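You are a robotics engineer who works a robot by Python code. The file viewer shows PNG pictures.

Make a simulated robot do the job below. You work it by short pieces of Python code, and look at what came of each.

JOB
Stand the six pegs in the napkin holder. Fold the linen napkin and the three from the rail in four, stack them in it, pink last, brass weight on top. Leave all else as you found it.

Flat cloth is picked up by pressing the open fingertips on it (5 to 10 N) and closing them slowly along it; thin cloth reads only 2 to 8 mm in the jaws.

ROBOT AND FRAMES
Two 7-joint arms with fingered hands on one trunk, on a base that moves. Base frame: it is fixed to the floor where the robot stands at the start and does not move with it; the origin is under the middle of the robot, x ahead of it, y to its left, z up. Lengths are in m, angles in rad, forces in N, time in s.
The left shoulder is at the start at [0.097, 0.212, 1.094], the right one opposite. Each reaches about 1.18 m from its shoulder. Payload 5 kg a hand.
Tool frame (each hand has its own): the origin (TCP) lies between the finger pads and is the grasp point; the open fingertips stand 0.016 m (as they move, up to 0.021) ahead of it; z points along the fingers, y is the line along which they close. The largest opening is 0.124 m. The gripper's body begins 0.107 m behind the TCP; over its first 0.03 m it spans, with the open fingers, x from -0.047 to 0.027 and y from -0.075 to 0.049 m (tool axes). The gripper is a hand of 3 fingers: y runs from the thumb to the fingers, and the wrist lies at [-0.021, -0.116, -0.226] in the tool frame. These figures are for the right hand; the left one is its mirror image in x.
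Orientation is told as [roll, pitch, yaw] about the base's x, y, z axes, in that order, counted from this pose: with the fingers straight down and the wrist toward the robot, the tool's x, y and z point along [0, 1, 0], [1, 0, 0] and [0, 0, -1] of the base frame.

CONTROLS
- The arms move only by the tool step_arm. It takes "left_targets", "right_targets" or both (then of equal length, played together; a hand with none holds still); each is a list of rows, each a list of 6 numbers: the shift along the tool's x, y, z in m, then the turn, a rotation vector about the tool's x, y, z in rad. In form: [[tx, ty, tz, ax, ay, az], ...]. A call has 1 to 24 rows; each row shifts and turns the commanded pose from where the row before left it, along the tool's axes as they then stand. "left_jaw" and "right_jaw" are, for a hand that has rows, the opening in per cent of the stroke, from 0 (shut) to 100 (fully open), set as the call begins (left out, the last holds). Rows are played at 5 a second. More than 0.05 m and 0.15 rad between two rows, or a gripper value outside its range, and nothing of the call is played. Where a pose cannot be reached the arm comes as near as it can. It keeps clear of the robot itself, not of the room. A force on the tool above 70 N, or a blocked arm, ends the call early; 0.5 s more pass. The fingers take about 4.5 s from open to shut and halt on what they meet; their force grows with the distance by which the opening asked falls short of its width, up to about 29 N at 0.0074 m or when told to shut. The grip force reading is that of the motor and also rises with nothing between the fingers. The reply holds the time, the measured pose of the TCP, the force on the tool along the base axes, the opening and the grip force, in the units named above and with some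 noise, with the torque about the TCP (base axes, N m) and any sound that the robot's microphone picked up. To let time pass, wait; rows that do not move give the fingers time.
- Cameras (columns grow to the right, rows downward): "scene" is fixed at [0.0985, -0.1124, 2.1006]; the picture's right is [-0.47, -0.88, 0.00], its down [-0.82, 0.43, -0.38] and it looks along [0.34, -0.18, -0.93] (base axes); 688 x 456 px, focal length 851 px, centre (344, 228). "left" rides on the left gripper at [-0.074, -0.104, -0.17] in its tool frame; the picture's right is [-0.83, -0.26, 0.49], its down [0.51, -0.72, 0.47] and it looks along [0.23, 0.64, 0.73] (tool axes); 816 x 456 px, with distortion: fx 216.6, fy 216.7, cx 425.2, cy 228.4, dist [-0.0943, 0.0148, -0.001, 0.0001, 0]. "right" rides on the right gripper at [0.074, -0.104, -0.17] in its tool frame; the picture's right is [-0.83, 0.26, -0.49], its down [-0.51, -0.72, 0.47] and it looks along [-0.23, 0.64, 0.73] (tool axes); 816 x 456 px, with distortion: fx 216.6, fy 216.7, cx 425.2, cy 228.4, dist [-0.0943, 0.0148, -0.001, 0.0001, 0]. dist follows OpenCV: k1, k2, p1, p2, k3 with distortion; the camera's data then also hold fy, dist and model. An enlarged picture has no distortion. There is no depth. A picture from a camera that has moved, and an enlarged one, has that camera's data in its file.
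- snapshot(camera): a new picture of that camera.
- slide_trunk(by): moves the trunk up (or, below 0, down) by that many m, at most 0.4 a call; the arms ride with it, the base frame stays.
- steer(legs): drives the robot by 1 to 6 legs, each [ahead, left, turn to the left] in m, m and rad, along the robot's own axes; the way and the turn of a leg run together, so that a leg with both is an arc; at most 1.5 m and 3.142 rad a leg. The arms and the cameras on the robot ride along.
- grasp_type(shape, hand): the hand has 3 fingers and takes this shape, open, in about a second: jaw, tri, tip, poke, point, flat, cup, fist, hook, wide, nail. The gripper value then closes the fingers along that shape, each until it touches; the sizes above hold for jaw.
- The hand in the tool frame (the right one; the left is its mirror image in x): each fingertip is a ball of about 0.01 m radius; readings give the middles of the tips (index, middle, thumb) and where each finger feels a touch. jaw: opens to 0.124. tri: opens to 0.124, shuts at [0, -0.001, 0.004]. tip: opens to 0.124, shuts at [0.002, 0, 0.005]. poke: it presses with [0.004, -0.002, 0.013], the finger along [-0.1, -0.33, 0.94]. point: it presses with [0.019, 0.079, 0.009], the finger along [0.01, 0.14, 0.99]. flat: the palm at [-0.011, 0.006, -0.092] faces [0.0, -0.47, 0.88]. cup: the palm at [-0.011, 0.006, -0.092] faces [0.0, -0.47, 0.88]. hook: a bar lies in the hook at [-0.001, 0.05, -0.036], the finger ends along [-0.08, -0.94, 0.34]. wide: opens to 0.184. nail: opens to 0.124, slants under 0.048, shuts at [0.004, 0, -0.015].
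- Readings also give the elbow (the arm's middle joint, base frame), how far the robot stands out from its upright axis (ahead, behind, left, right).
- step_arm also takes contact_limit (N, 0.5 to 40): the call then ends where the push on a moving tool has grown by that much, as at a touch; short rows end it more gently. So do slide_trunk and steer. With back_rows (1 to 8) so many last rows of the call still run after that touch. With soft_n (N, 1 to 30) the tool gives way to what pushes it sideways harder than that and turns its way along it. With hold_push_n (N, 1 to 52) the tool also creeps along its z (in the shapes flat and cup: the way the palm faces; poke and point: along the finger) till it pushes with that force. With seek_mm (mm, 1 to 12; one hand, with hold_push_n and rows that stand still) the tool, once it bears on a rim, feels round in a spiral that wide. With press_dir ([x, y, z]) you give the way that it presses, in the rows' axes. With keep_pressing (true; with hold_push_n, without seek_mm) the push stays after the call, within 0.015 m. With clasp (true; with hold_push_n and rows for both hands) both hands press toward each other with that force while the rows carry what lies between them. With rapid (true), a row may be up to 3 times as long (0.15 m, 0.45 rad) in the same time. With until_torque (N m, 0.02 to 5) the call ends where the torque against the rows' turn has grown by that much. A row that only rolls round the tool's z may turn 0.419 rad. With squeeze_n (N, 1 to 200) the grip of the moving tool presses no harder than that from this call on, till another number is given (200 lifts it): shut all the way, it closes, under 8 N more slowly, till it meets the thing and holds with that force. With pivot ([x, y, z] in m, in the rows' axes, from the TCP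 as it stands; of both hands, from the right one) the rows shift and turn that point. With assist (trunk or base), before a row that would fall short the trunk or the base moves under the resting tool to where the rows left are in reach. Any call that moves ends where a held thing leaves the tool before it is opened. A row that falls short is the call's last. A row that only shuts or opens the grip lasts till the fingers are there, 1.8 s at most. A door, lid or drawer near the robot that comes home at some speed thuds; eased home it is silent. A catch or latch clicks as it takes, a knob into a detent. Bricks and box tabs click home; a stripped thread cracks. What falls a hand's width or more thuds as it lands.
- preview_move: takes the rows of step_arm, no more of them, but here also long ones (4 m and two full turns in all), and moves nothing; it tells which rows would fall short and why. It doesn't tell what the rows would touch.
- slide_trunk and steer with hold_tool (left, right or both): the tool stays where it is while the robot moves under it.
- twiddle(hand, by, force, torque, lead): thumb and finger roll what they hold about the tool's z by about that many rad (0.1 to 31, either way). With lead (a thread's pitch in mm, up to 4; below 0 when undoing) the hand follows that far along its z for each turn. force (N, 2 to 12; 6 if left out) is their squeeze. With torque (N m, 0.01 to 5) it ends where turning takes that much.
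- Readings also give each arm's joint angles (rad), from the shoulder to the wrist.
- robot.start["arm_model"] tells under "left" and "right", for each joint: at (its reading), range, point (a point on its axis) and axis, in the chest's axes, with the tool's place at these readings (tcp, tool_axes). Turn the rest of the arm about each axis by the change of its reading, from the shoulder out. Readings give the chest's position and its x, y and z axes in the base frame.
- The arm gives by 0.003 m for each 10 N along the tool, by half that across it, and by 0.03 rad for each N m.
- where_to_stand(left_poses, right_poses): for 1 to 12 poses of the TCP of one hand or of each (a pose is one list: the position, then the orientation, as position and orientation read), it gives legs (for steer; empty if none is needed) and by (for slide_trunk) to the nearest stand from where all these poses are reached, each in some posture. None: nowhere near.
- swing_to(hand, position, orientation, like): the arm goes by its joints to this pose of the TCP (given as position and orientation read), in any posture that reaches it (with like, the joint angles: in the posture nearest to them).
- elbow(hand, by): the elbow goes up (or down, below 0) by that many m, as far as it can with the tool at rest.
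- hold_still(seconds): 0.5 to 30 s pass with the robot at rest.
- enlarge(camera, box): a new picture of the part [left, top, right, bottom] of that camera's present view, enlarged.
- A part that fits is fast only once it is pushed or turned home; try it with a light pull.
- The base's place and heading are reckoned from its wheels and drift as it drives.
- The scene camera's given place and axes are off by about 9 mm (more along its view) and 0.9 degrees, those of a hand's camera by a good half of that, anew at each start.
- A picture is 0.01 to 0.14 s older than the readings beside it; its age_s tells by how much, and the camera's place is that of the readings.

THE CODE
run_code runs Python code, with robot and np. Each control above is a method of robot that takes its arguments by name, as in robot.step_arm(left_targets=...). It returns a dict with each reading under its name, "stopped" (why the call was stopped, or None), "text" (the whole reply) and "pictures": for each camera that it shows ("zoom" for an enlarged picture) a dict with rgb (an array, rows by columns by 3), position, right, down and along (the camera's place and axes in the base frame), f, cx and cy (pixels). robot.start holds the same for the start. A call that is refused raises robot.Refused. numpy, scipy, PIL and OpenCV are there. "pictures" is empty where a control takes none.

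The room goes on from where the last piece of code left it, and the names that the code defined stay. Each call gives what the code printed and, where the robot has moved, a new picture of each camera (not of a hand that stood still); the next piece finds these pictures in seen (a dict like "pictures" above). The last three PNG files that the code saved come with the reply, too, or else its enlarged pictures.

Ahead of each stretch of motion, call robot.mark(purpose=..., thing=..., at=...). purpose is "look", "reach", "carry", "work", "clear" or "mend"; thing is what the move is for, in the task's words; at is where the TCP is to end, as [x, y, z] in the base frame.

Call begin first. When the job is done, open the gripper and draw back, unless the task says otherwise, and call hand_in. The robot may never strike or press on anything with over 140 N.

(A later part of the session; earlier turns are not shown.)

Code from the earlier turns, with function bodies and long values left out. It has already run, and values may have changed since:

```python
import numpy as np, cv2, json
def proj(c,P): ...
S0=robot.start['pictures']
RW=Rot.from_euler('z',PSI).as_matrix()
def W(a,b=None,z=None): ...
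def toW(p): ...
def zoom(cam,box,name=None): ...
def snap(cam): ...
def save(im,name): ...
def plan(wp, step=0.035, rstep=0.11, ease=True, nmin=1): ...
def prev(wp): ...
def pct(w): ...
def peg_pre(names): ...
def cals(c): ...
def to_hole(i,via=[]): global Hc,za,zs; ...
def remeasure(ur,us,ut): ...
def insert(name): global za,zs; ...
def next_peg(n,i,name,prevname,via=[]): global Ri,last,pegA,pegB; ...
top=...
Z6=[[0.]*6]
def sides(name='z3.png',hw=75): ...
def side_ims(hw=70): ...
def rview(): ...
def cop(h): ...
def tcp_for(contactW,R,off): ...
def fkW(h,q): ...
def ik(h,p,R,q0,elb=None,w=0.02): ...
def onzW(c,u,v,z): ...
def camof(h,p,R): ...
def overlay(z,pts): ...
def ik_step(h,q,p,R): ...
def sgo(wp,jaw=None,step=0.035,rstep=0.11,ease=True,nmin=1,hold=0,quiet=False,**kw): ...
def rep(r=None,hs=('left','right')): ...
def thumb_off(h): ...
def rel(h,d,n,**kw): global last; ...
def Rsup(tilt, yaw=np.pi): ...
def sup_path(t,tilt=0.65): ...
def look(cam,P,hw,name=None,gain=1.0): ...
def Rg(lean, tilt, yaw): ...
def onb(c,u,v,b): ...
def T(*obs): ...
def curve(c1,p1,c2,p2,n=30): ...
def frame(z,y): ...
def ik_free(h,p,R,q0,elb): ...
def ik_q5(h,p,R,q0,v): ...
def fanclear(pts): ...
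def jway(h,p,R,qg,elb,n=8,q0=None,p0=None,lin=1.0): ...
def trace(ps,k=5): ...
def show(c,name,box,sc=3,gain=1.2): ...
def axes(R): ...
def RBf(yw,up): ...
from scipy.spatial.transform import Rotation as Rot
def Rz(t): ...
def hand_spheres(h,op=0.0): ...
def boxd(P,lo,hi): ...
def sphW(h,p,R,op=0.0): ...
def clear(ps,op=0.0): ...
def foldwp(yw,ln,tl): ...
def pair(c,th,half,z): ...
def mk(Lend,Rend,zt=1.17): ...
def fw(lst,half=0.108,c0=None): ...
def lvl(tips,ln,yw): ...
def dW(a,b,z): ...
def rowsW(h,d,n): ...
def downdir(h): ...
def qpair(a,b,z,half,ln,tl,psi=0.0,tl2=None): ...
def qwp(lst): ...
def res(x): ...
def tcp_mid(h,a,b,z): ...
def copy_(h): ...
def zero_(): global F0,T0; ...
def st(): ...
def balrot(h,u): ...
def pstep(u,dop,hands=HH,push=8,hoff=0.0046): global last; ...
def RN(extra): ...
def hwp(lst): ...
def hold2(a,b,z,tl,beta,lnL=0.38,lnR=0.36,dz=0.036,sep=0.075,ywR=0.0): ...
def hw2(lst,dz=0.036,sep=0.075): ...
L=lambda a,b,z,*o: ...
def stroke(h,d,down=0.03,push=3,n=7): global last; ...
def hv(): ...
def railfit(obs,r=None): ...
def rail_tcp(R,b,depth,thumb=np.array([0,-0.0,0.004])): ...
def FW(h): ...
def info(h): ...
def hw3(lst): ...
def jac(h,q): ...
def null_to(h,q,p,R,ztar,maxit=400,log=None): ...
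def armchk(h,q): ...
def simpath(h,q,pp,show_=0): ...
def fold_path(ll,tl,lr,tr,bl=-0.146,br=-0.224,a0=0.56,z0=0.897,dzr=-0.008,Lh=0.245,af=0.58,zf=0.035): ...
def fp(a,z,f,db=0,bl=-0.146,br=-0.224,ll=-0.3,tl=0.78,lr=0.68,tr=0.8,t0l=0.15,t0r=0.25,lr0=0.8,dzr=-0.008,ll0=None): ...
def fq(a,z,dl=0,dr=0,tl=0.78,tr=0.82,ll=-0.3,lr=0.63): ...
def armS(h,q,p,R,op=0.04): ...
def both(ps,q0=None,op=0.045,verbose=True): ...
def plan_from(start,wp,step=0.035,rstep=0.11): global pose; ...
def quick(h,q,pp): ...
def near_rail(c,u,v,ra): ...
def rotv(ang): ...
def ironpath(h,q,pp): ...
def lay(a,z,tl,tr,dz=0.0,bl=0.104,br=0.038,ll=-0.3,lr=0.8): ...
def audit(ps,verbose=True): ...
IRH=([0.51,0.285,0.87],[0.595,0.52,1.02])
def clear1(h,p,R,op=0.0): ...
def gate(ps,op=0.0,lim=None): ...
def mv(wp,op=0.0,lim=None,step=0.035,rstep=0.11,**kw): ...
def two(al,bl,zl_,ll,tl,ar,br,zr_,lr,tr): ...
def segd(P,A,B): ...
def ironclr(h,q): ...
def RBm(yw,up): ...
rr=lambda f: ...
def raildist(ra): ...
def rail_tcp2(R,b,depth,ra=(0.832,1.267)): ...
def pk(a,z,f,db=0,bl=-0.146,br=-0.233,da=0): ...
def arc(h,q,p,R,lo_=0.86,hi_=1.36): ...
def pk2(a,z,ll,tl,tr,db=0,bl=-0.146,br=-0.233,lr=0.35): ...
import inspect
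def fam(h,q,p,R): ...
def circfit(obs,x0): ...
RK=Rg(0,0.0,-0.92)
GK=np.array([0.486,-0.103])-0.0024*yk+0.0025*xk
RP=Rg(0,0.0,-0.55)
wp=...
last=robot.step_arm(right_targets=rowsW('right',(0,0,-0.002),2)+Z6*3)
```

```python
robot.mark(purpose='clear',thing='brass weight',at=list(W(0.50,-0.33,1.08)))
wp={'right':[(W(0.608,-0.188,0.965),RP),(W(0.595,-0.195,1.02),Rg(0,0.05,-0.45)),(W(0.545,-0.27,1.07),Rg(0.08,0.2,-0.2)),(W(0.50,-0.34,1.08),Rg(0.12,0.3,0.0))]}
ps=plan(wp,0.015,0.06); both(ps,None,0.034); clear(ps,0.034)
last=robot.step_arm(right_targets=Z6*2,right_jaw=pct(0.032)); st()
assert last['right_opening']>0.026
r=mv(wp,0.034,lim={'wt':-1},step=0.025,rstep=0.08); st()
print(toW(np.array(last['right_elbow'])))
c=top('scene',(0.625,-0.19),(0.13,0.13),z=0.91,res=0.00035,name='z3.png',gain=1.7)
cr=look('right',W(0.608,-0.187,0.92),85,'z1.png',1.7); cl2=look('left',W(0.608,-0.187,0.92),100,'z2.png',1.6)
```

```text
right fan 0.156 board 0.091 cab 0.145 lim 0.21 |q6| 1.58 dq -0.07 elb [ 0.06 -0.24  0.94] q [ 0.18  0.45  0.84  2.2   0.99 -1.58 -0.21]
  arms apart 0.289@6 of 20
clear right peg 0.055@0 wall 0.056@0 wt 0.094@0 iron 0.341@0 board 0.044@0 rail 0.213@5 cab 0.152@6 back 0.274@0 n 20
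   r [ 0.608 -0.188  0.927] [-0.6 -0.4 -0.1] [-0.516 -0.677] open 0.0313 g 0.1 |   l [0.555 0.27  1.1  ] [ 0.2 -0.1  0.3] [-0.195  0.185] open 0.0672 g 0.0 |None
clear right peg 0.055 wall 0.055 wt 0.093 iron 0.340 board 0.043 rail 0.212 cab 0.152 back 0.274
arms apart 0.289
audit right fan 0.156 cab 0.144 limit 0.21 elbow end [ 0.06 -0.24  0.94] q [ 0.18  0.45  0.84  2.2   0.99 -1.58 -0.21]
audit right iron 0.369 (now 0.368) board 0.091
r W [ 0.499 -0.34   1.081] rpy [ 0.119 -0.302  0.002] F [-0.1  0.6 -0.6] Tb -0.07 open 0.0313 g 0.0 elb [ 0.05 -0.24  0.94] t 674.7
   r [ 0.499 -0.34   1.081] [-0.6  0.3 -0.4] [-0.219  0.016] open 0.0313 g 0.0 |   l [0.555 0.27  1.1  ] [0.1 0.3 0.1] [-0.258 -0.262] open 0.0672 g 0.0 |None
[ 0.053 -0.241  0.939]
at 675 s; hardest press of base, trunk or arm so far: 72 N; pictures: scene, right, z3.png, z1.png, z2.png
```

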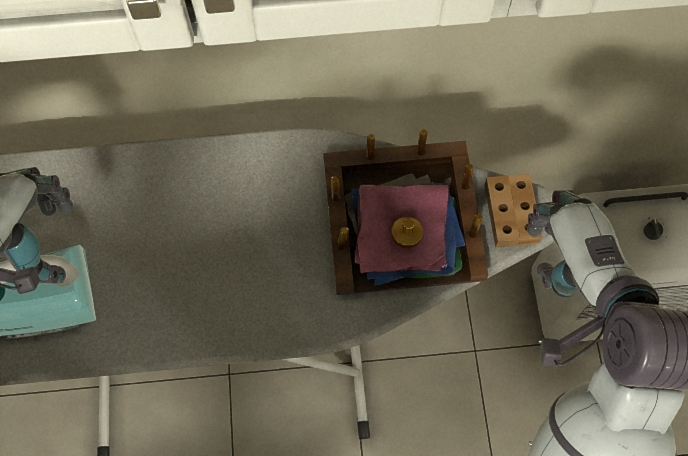

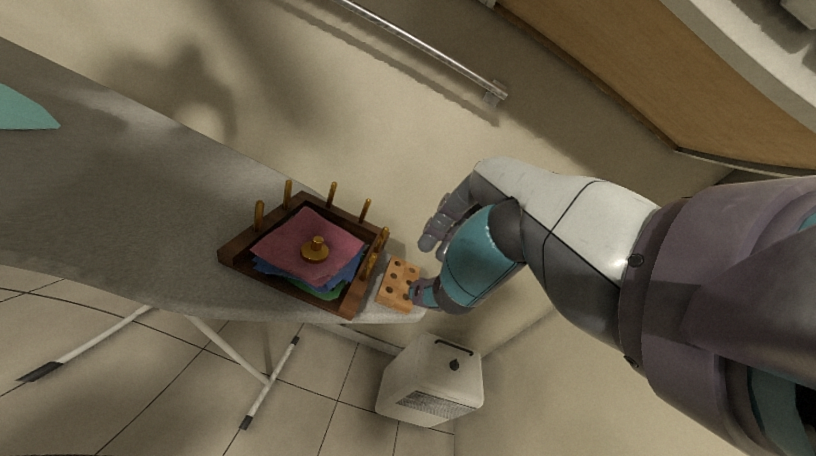

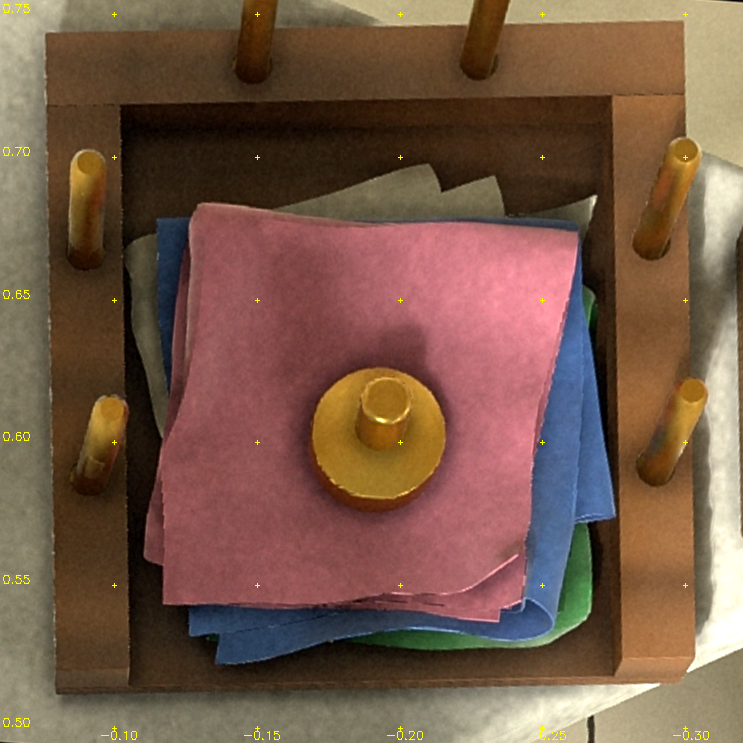

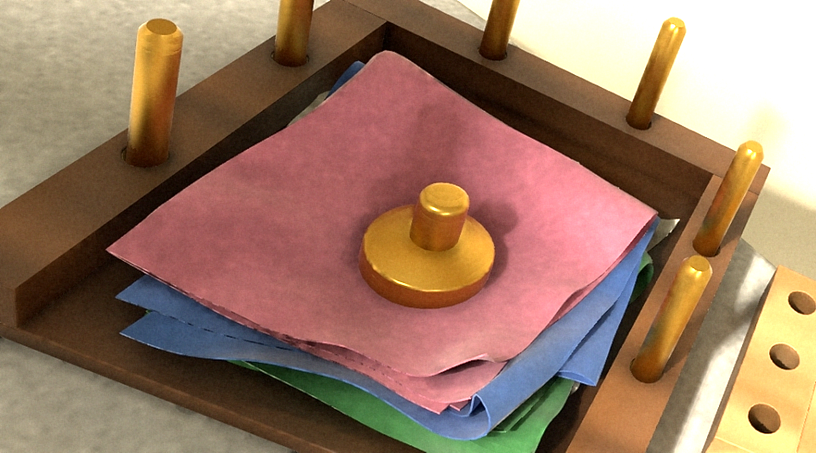

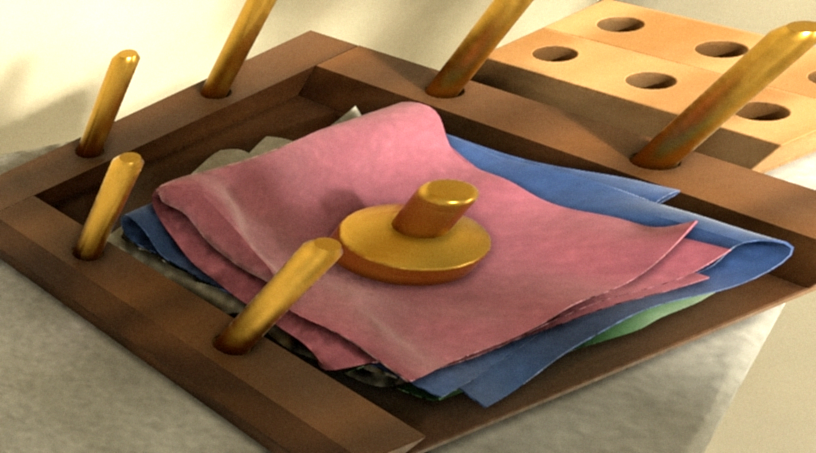

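```python
import cv2
a0=robot.start['pictures']['scene']['rgb']; a1=snap('scene')['rgb']
im=np.hstack([cv2.resize(x[200:380,0:130],None,fx=4,fy=4,interpolation=cv2.INTER_CUBIC) for x in (a0,a1)])
save(im,'z1.png')
cl=look('left',W(0.55,0.38,0.96),110,'z2.png',1.2); cs=zoom('scene',[0,220,180,340]); save(np.clip(cs['rgb']*1.2,0,255).astype(np.uint8),'z3.png')
print(IRH)
```

```text
([0.51, 0.285, 0.87], [0.595, 0.52, 1.02])
at 675 s; hardest press of base, trunk or arm so far: 72 N; pictures: z1.png, z2.png, z3.png
```

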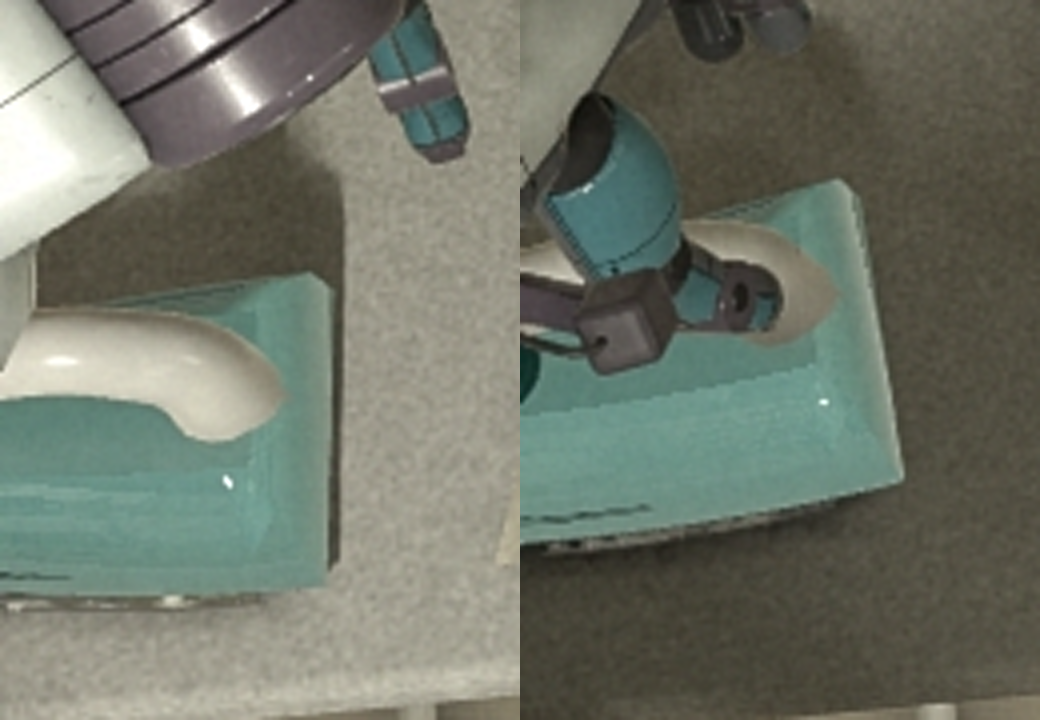

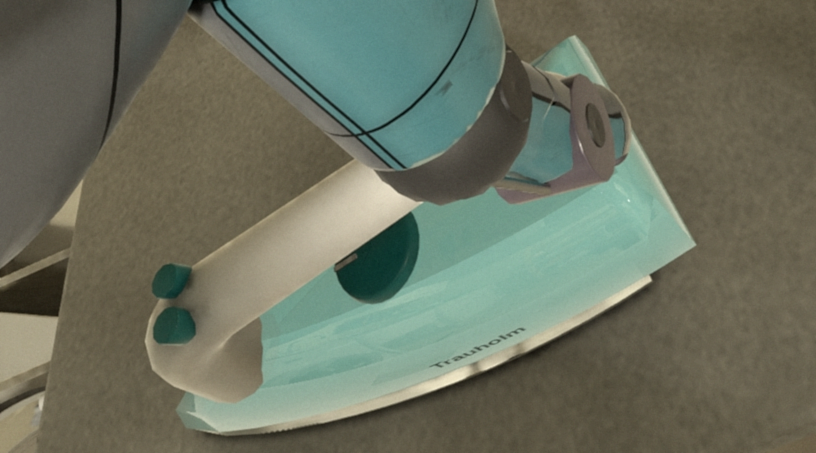

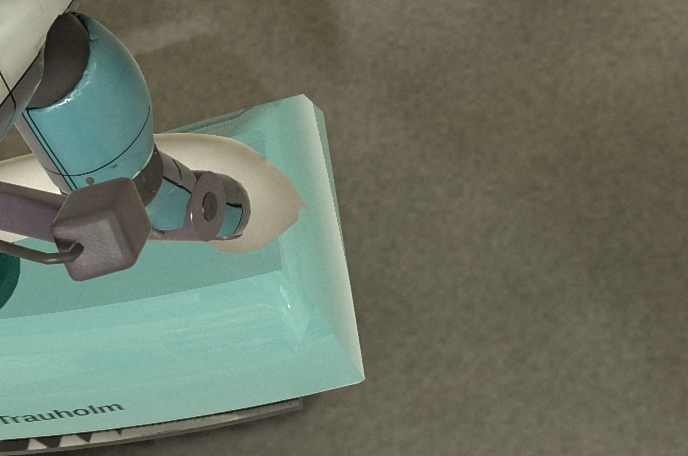

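```python
sc=S0['scene']
print('heel front',T((cl,696,244),(cs,364,380)),'back top',T((cl,574,36),(cs,304,95)),'sole corner',T((cl,651,275),(cs,302,399)))
zf=T((cl,696,244),(cs,364,380))[0][2]; zb_=T((cl,574,36),(cs,304,95))[0][2]
O=np.array([onzW(sc,81.5,346,zf)[:2],onzW(sc,77.5,268,zb_)[:2]]); N=np.array([onzW(sc,95.75,319.75,zf)[:2],onzW(sc,79.5,245,zb_)[:2]])
print(O,N,np.linalg.norm(O[1]-O[0]),np.linalg.norm(N[1]-N[0]))
ang=lambda v:np.arctan2(v[1],v[0]); th=ang(O[1]-O[0])-ang(N[1]-N[0]); print('turn back',np.degrees(th))
R2=np.array([[np.cos(th),-np.sin(th)],[np.sin(th),np.cos(th)]])
back=lambda p:R2@(np.array(p)-N.mean(0))+O.mean(0)
for z in (1.0,1.01,1.02):
    print(z,'edges',[onzW(cl,u,v,z).round(3)[:2] for u,v in [(200,264),(280,208),(350,162),(250,322),(335,262),(420,203)]],'buttons',onzW(cl,172,278,z+0.02).round(3),onzW(cl,174,322,z+0.02).round(3))
print('dial',[onzW(cl,378,255,z).round(3) for z in (0.94,0.95,0.96)],'tip',onzW(cl,185,420,0.885))
for p in [(0.546,0.34),(0.541,0.38),(0.53,0.47)]: print(p,back(p).round(4),(back(p)-p).round(4))
```

```text
heel front (array([0.512, 0.276, 0.879]), [0.0004, 0.0004]) back top (array([0.623, 0.297, 0.907]), [0.0022, 0.0022]) sole corner (array([0.509, 0.304, 0.868]), [0.0004, 0.0004])
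[[0.474 0.296]
 [0.584 0.298]] [[0.512 0.276]
 [0.621 0.296]] 0.11092775605670428 0.11094016607915673
turn back -9.29589656475072
1.0 edges [array([0.548, 0.465]), array([0.557, 0.427]), array([0.564, 0.392]), array([0.519, 0.44 ]), array([0.529, 0.401]), array([0.537, 0.362])] buttons [0.539 0.461 1.02 ] [0.524 0.458 1.02 ]
1.01 edges [array([0.544, 0.457]), array([0.553, 0.42 ]), array([0.56 , 0.387]), array([0.517, 0.432]), array([0.525, 0.395]), array([0.534, 0.358])] buttons [0.535 0.452 1.03 ] [0.52  0.449 1.03 ]
1.02 edges [array([0.54 , 0.449]), array([0.549, 0.413]), array([0.555, 0.381]), array([0.514, 0.425]), array([0.522, 0.389]), array([0.53 , 0.353])] buttons [0.532 0.443 1.04 ] [0.517 0.44  1.04 ]
dial [array([0.543, 0.415, 0.94 ]), array([0.54, 0.41, 0.95]), array([0.537, 0.404, 0.96 ])] tip [0.519 0.564 0.885]
(0.546, 0.34) [0.518 0.353] [-0.028  0.013]
(0.541, 0.38) [0.519 0.393] [-0.022  0.013]
(0.53, 0.47) [0.523 0.484] [-0.007  0.014]
at 675 s; hardest press of base, trunk or arm so far: 72 N; pictures: none, as the robot has not moved
```

```python
hc=N.mean(0); ax=np.array([-np.sin(ang(N[1]-N[0])),np.cos(ang(N[1]-N[0]))]); GI=hc+ax*0.103; GB=back(GI); y0=ang(N[1]-N[0]); print(GI,GB,y0,y0+th)
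def RIf(yaw,lean,tilt=0): return RW@Rot.from_euler('z',yaw).as_matrix()@RW.T@Rg(lean,tilt,0)
for lean,tl in ((0,0),(-0.15,0),(-0.25,0),(-0.15,0.08)):
    print(lean,tl,(RW.T@RIf(y0,lean,tl)[:,1]).round(2))
    Ra_,Rb_=RIf(y0,lean,tl),RIf(y0+th,lean,tl)
    wp={'left':[(W(GI[0]+0.002,GI[1]-0.02,1.075),Ra_),(W(*GI,1.045),Ra_),(W(*GI,1.0),Ra_),(W(*GI,1.008),Ra_),(W(*GB,1.008),Rb_),(W(*GB,1.0),Rb_),(W(*GB,1.05),Rb_)]}
    ps=plan(wp,0.015,0.06); both(ps,None,0.067); clear(ps,0.067); print(ironpath('left',np.array(last['left_joint angles']),ps['left'])[:2])
    prev(wp)
```

```text
[0.548 0.388] [0.527 0.4  ] 0.18174318753309027 0.019499185553359943
0 0 [0.98 0.18 0.  ]
  left fan 0.879 board 0.113 cab 0.132 lim 0.04 |q6| 1.60 dq -0.05 elb [0.23 0.79 1.11] q [ 0.77  0.93 -0.67  2.47  0.61 -1.7   1.05]
  arms apart 0.402@0 of 21
clear left peg 0.369@0 wall 0.386@0 wt 0.403@0 iron -0.011@12 board 0.109@16 rail 0.231@0 cab 0.126@0 back 0.320@0 n 21
(np.float64(0.125), 0)
every row is in reach
left fingertips at the last pose, as now bent (base frame): [[0.679, 0.136, 1.045], [0.688, 0.159, 1.045], [0.599, 0.178, 1.046]]
-0.15 0 [0.98 0.18 0.  ]
  left fan 0.881 board 0.113 cab 0.133 lim 0.05 |q6| 1.44 dq -0.06 elb [0.19 0.81 1.11] q [ 0.65  0.97 -0.54  2.47  0.69 -1.53  1.08]
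  arms apart 0.403@0 of 21
clear left peg 0.369@0 wall 0.386@0 wt 0.403@0 iron -0.011@12 board 0.107@16 rail 0.231@0 cab 0.126@0 back 0.320@0 n 21
(np.float64(0.126), 0)
every row is in reach
left fingertips at the last pose, as now bent (base frame): [[0.679, 0.136, 1.047], [0.688, 0.158, 1.043], [0.599, 0.178, 1.046]]
-0.25 0 [0.98 0.18 0.  ]
  left fan 0.883 board 0.114 cab 0.133 lim 0.06 |q6| 1.33 dq -0.06 elb [0.17 0.81 1.11] q [ 0.57  1.   -0.45  2.46  0.74 -1.42  1.09]
  arms apart 0.403@0 of 21
clear left peg 0.369@0 wall 0.386@0 wt 0.403@0 iron -0.011@16 board 0.105@16 rail 0.231@0 cab 0.126@0 back 0.320@0 n 21
(np.float64(0.127), 0)
every row is in reach
left fingertips at the last pose, as now bent (base frame): [[0.679, 0.135, 1.048], [0.687, 0.157, 1.042], [0.598, 0.177, 1.046]]
-0.15 0.08 [0.98 0.18 0.08]
  left fan 0.881 board 0.114 cab 0.134 lim 0.01 |q6| 1.37 dq -0.06 elb [0.18 0.82 1.12] q [ 0.63  1.01 -0.56  2.5   0.6  -1.46  1.11]
  arms apart 0.402@0 of 21
clear left peg 0.369@0 wall 0.386@0 wt 0.403@0 iron -0.011@12 board 0.106@16 rail 0.232@0 cab 0.126@0 back 0.320@0 n 21
(np.float64(0.127), 0)
every row is in reach
left fingertips at the last pose, as now bent (base frame): [[0.679, 0.136, 1.05], [0.688, 0.158, 1.047], [0.599, 0.178, 1.043]]
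at 675 s; hardest press of base, trunk or arm so far: 72 N; pictures: scene
```

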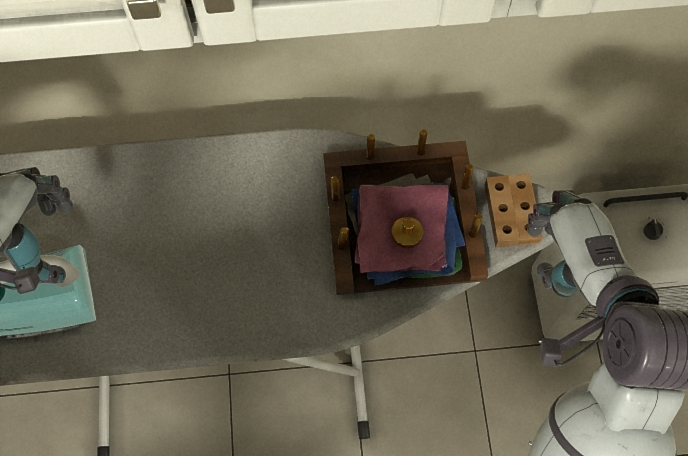

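```python
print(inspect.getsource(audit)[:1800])
for k in ('left','right'):
    c=robot.start['pictures'][k]; im=np.clip(c['rgb']*1.3,0,255).astype(np.uint8).copy()
    print(k,toW(np.array(c['position'])).round(2),(RW.T@np.array(c['along'])).round(2))
    for P in [(0.2,0.85,1.11),(0.2,0.85,0.0),(0.2,0.85,0.5),(0.3,0.85,1.11),(0.3,0.85,0)]:
        d=(W(*P)-np.array(c['position']))@np.array(c['along']); uv=proj(c,W(*P)); print(P,round(d,2),uv.round())
        if d>0.05 and abs(uv).max()<2000: cv2.circle(im,tuple(int(x) for x in uv),6,(255,0,0),2)
    save(im,'z1.png' if k=='left' else 'z2.png')
print(toW(np.array(robot.start['left_elbow'])))
save(np.clip(snap('left')['rgb']*1.5,0,255).astype(np.uint8),'z3.png')
```

```text
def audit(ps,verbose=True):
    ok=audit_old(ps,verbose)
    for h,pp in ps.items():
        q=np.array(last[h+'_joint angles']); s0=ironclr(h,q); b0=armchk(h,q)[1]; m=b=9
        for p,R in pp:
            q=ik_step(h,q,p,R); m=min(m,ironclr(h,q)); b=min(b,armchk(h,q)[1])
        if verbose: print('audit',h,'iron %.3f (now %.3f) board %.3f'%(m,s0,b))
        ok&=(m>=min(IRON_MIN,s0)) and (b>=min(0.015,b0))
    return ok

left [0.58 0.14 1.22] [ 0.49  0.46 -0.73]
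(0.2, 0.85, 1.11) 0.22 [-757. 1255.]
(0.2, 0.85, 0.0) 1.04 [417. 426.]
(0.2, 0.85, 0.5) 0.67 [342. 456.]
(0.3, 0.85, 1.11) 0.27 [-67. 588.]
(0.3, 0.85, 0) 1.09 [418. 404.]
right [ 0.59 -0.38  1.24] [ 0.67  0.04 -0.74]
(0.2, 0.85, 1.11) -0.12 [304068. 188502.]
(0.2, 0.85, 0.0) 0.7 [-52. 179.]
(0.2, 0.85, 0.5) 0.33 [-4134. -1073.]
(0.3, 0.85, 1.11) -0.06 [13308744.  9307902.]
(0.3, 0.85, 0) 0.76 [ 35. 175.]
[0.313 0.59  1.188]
at 675 s; hardest press of base, trunk or arm so far: 72 N; pictures: z1.png, z2.png, z3.png
```

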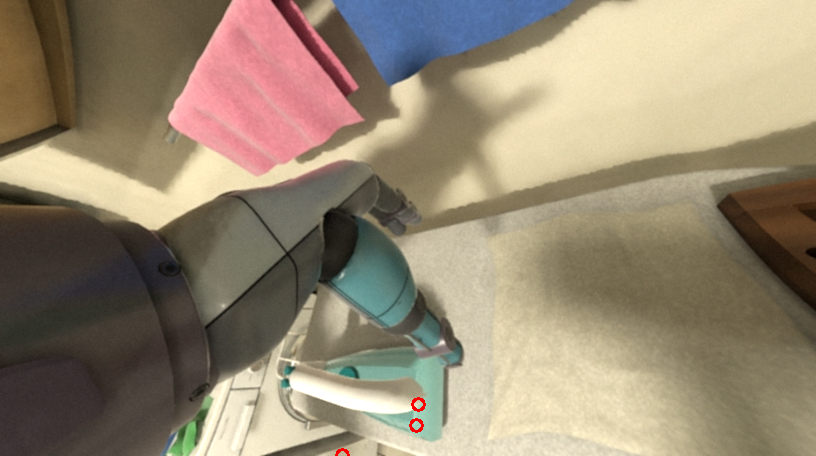

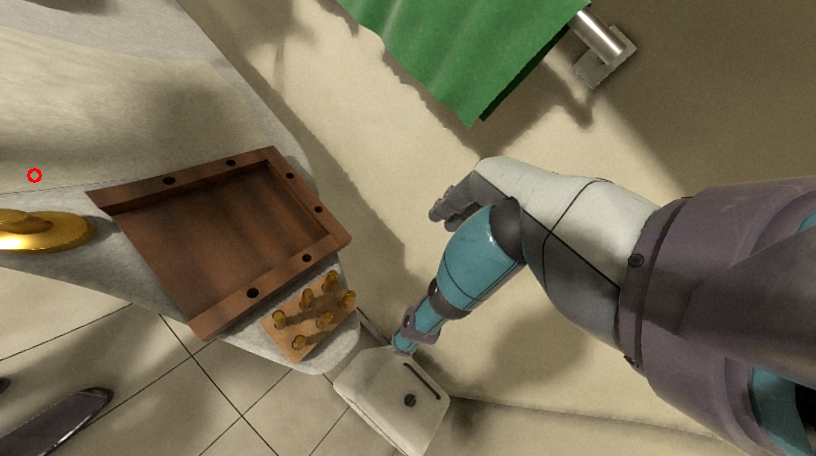

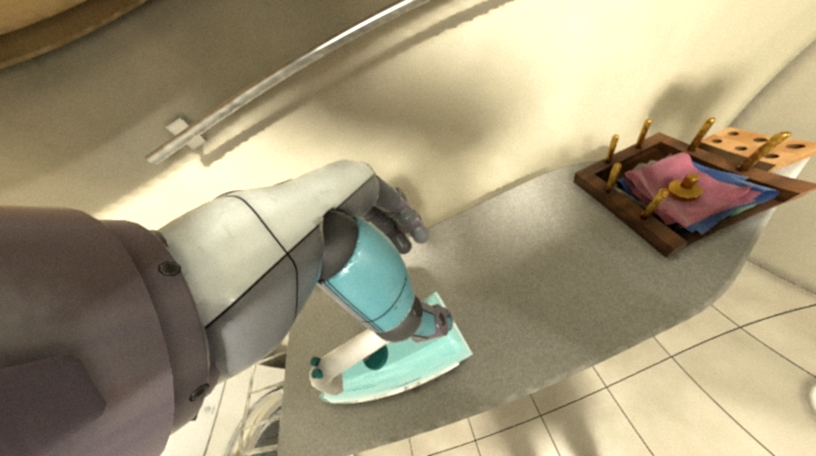

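```python
import os,glob
from PIL import Image
print(os.getcwd()); fs=sorted(glob.glob('**/*.png',recursive=True)); print(len(fs),fs[:8],fs[-8:])
for f in fs[:3]+fs[-5:]:
    print(f,{k:str(v)[:300] for k,v in Image.open(f).info.items()})
G={k:v for k,v in list(globals().items()) if isinstance(v,dict) and 'rgb' in v}
P=W(0.2,0.85,1.11)
for k,c in G.items():
    d=(P-np.array(c['position']))@np.array(c['along']); uv=proj(c,P); H_,W_=c['rgb'].shape[:2]
    if d>0.1 and -60<uv[0]<W_+60 and -60<uv[1]<H_+60: print(k,uv.round(),round(d,2))
```

```text
/workdir/runs/start0
1238 ['pics/000_left.png', 'pics/000_right.png', 'pics/000_scene.png', 'pics/001_left.png', 'pics/001_right.png', 'pics/001_scene.png', 'pics/002_zoom.png', 'pics/003_zoom.png'] ['pics/993_zoom.png', 'pics/996_left.png', 'pics/996_right.png', 'pics/996_scene.png', 'pics/999_right.png', 'z1.png', 'z2.png', 'z3.png']
pics/000_left.png {}
pics/000_right.png {}
pics/000_scene.png {}
pics/996_scene.png {}
pics/999_right.png {}
z1.png {}
z2.png {}
z3.png {}
at 675 s; hardest press of base, trunk or arm so far: 72 N; pictures: none, as the robot has not moved
```

```python
key=lambda f:int(os.path.basename(f).split('_')[0])
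def sheet(fs,name,n=48):
    fs=[fs[int(i)] for i in np.linspace(0,len(fs)-1,n)]; T_=[]
    for f in fs:
        im=np.clip(np.array(Image.open(f).convert('RGB').resize((255,142)))*1.4,0,255).astype(np.uint8).copy(); cv2.putText(im,str(key(f)),(3,15),0,0.5,(255,255,0),1); T_.append(im)
    save(np.vstack([np.hstack(T_[i:i+6]) for i in range(0,n,6)]),name)
sheet(sorted(glob.glob('pics/*_right.png'),key=key),'z1.png'); sheet(sorted(glob.glob('pics/*_left.png'),key=key),'z2.png')
```

```text
at 675 s; hardest press of base, trunk or arm so far: 72 N; pictures: z1.png, z2.png
```

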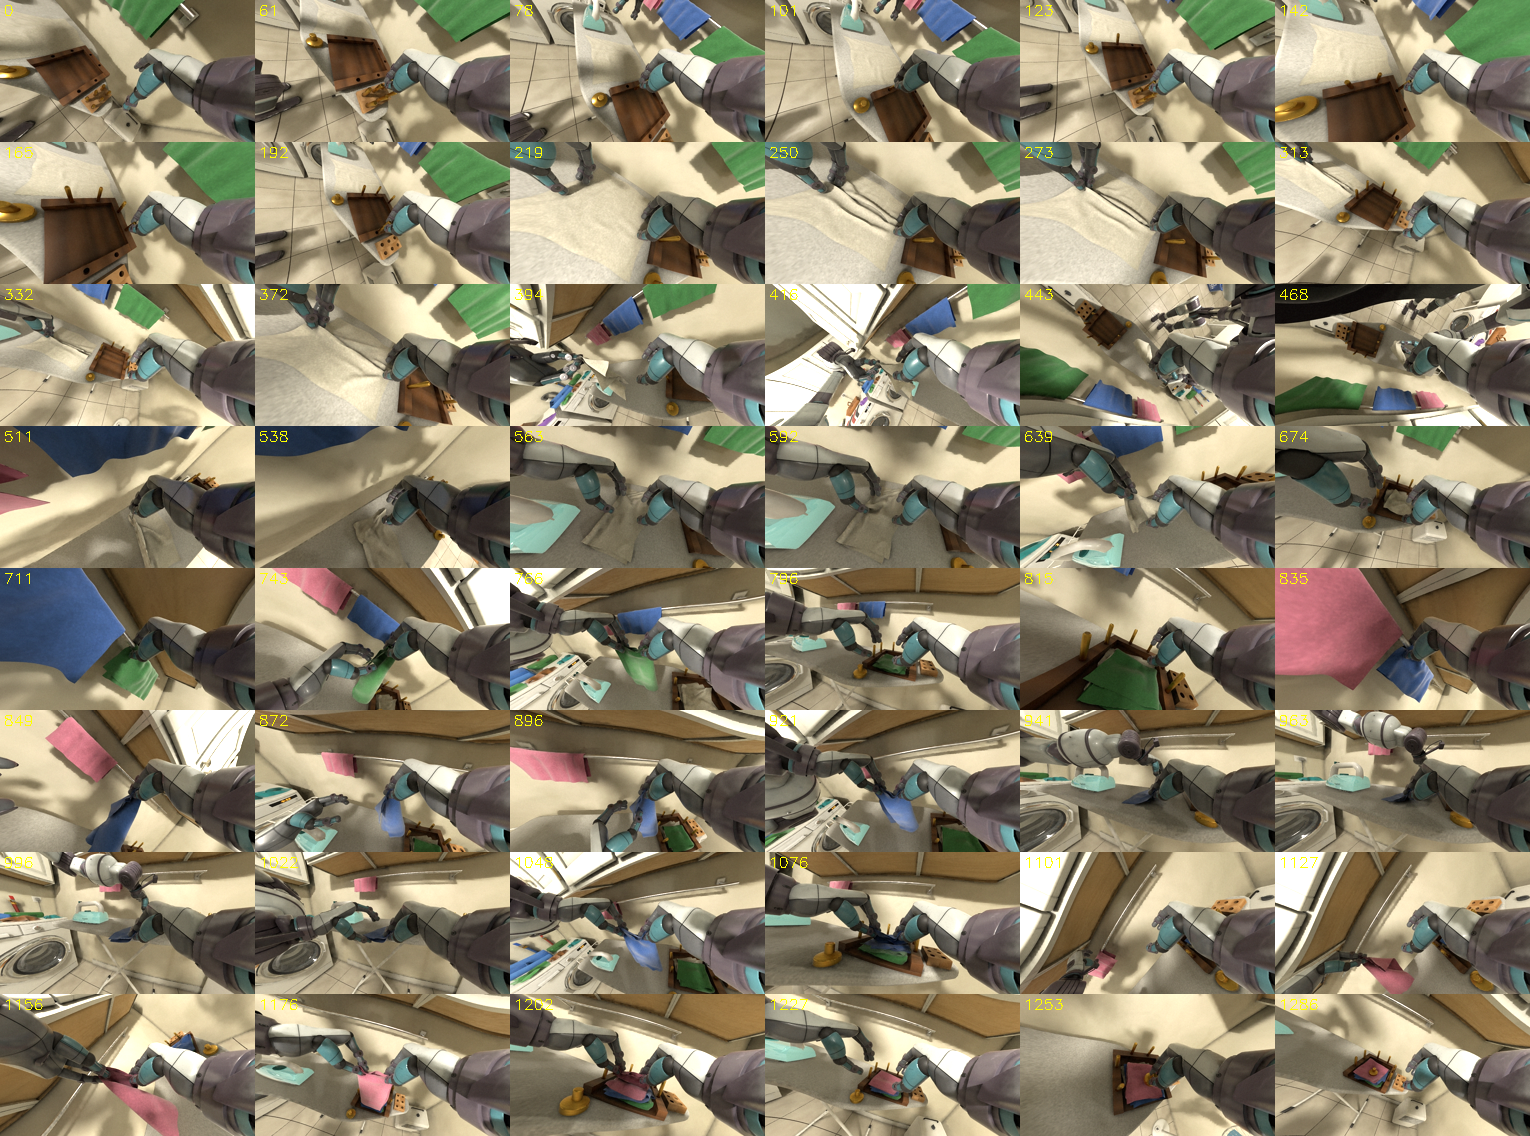

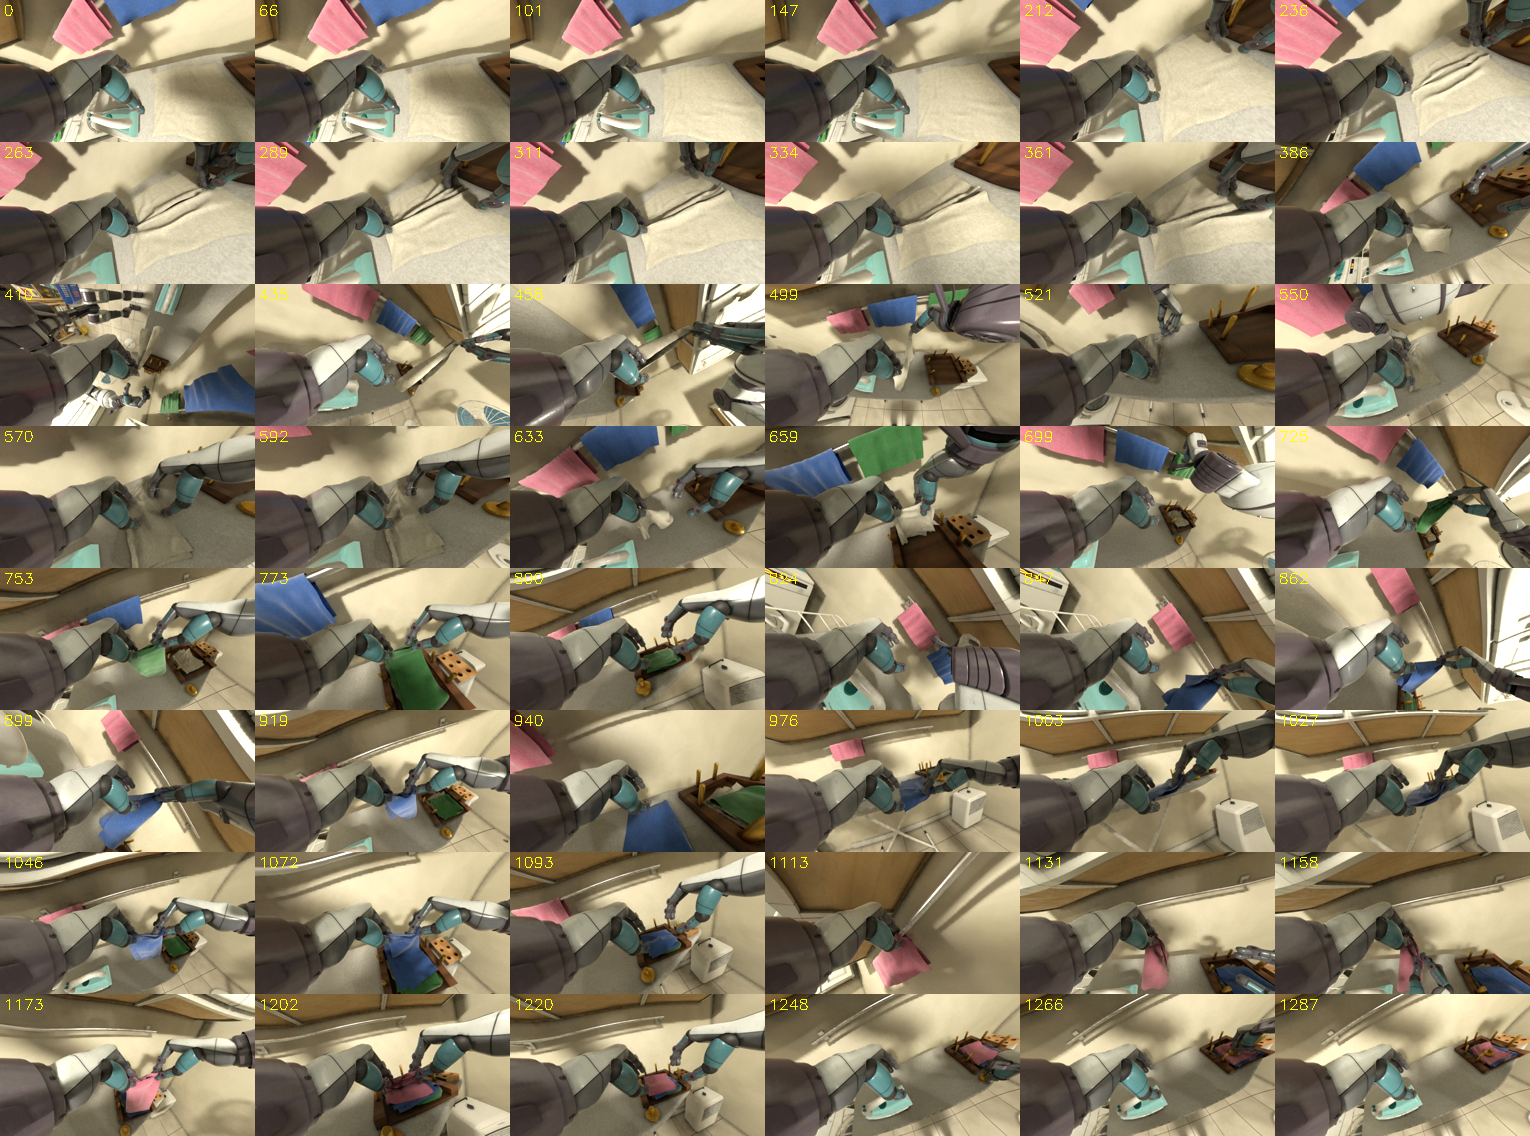

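```python
for n,f in enumerate(['pics/394_right.png','pics/996_right.png','pics/443_right.png']):
    save(np.clip(np.array(Image.open(f).convert('RGB').resize((1428,798),Image.BICUBIC))*1.3,0,255).astype(np.uint8),'z%d.png'%(n+1))
```

```text
at 675 s; hardest press of base, trunk or arm so far: 72 N; pictures: z1.png, z2.png, z3.png
```

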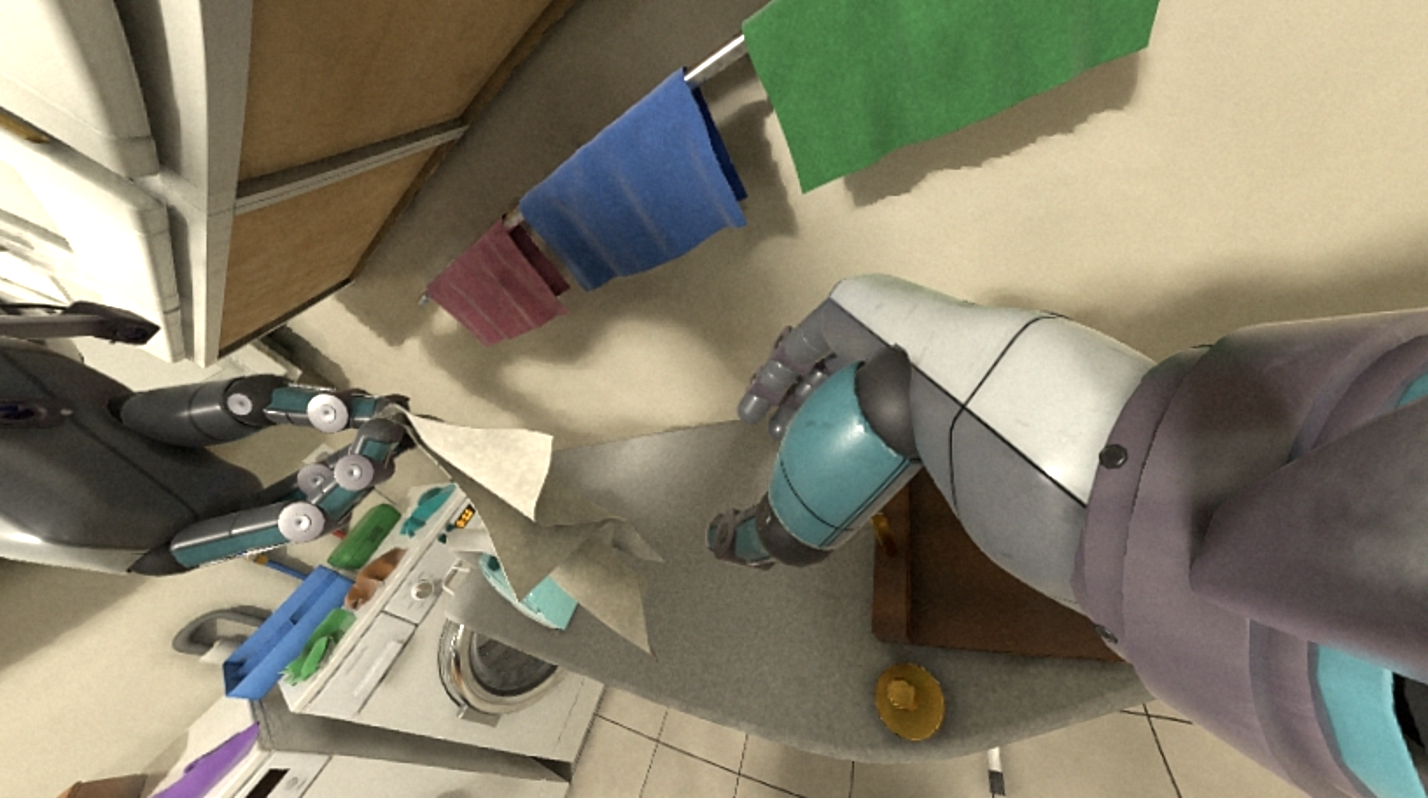

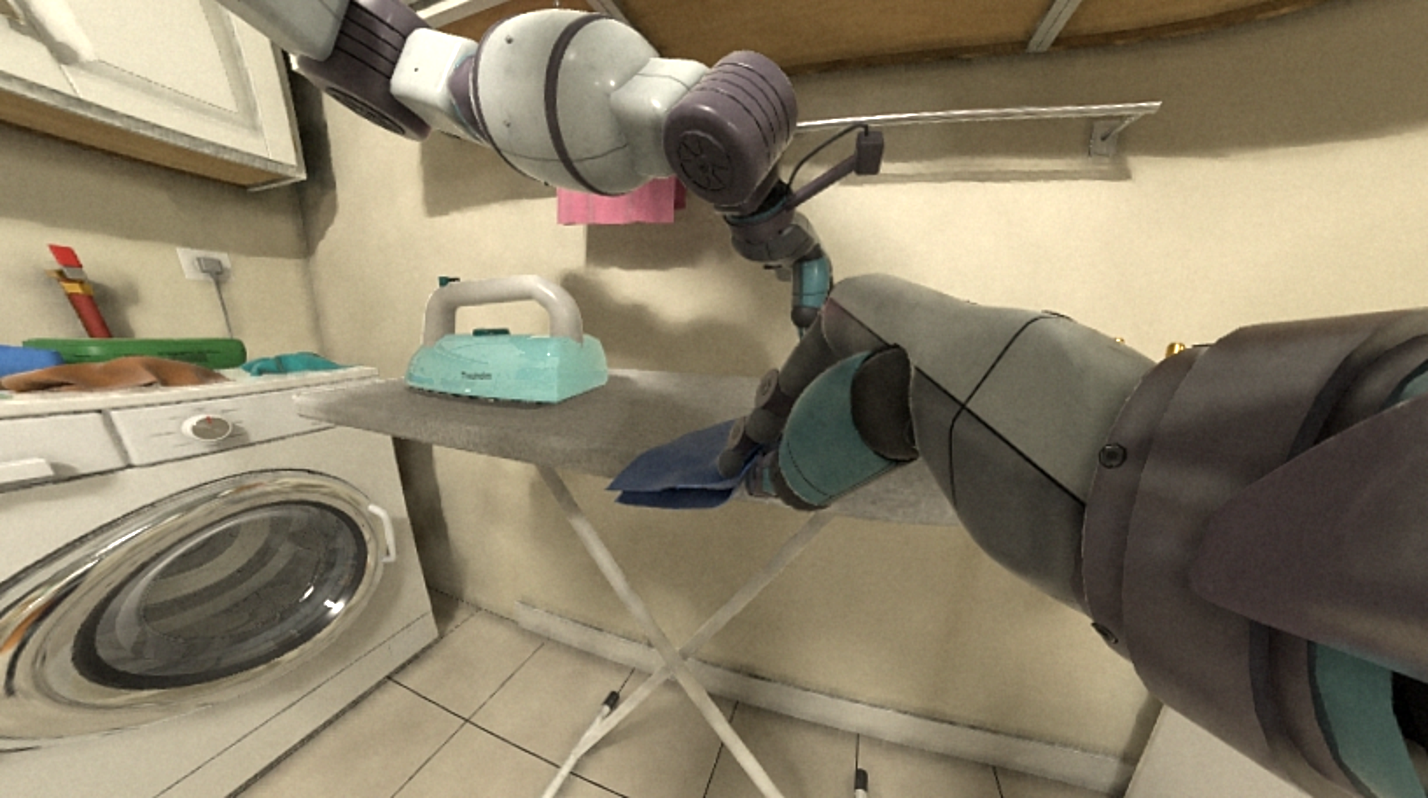

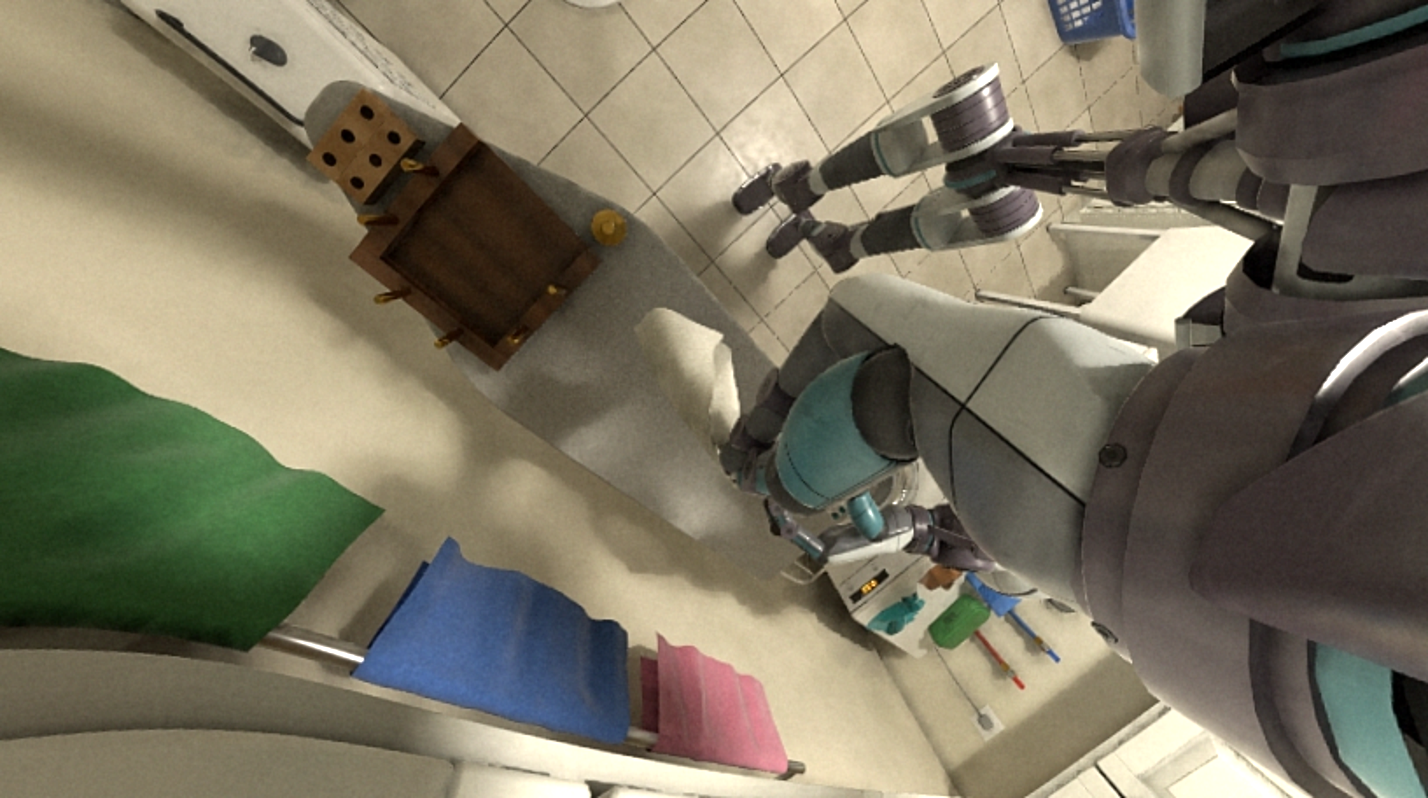

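```python
Ra_,Rb_=RIf(y0,-0.15),RIf(y0+th,-0.15)
robot.mark(purpose='mend',thing='iron',at=list(W(*GI,1.0)))
wp={'left':[(W(GI[0]+0.003,GI[1]-0.03,1.075),Ra_),(W(*GI,1.04),Ra_)]}
mv(wp,0.067,lim={'iron':0.0},step=0.025,rstep=0.08); st()
print(toW(np.array(last['left_elbow'])),np.round(last['left_joint angles'],2))
cl=look('left',W(*GI,1.0),130,'z1.png',1.3); cr=look('right',W(*GI,1.0),60,'z2.png',1.5) if 0<proj(snap('right'),W(*GI,1.0))[0] else None
cs=zoom('scene',[0,200,180,320]); save(np.clip(cs['rgb']*1.2,0,255).astype(np.uint8),'z3.png')
```

```text
clear left peg 0.369 wall 0.385 wt 0.403 iron 0.002 board 0.146 rail 0.231 cab 0.126 back 0.320
arms apart 0.402
audit left fan 0.817 cab 0.132 limit 0.07 elbow end [0.22 0.77 1.08] q [ 0.69  0.86 -0.59  2.43  0.55 -1.68  1.19]
audit left iron 0.126 (now 0.123) board 0.113
l W [0.547 0.388 1.04 ] rpy [-0.15  -0.002  0.181] F [0.4 0.4 0.3] Tb 0.06 open 0.0672 g 0.0 elb [0.22 0.77 1.08] t 676.5
   r [ 0.499 -0.34   1.081] [-0.4  0.1 -0.2] [-0.173 -0.052] open 0.0313 g 0.1 |   l [0.547 0.388 1.04 ] [0.3 0.1 0.4] [-0.214  0.017] open 0.0672 g 0.0 |None
[0.219 0.77  1.078] [ 0.68  0.86 -0.59  2.43  0.55 -1.67  1.18]
at 677 s; hardest press of base, trunk or arm so far: 72 N; pictures: scene, left, z1.png, z3.png
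```

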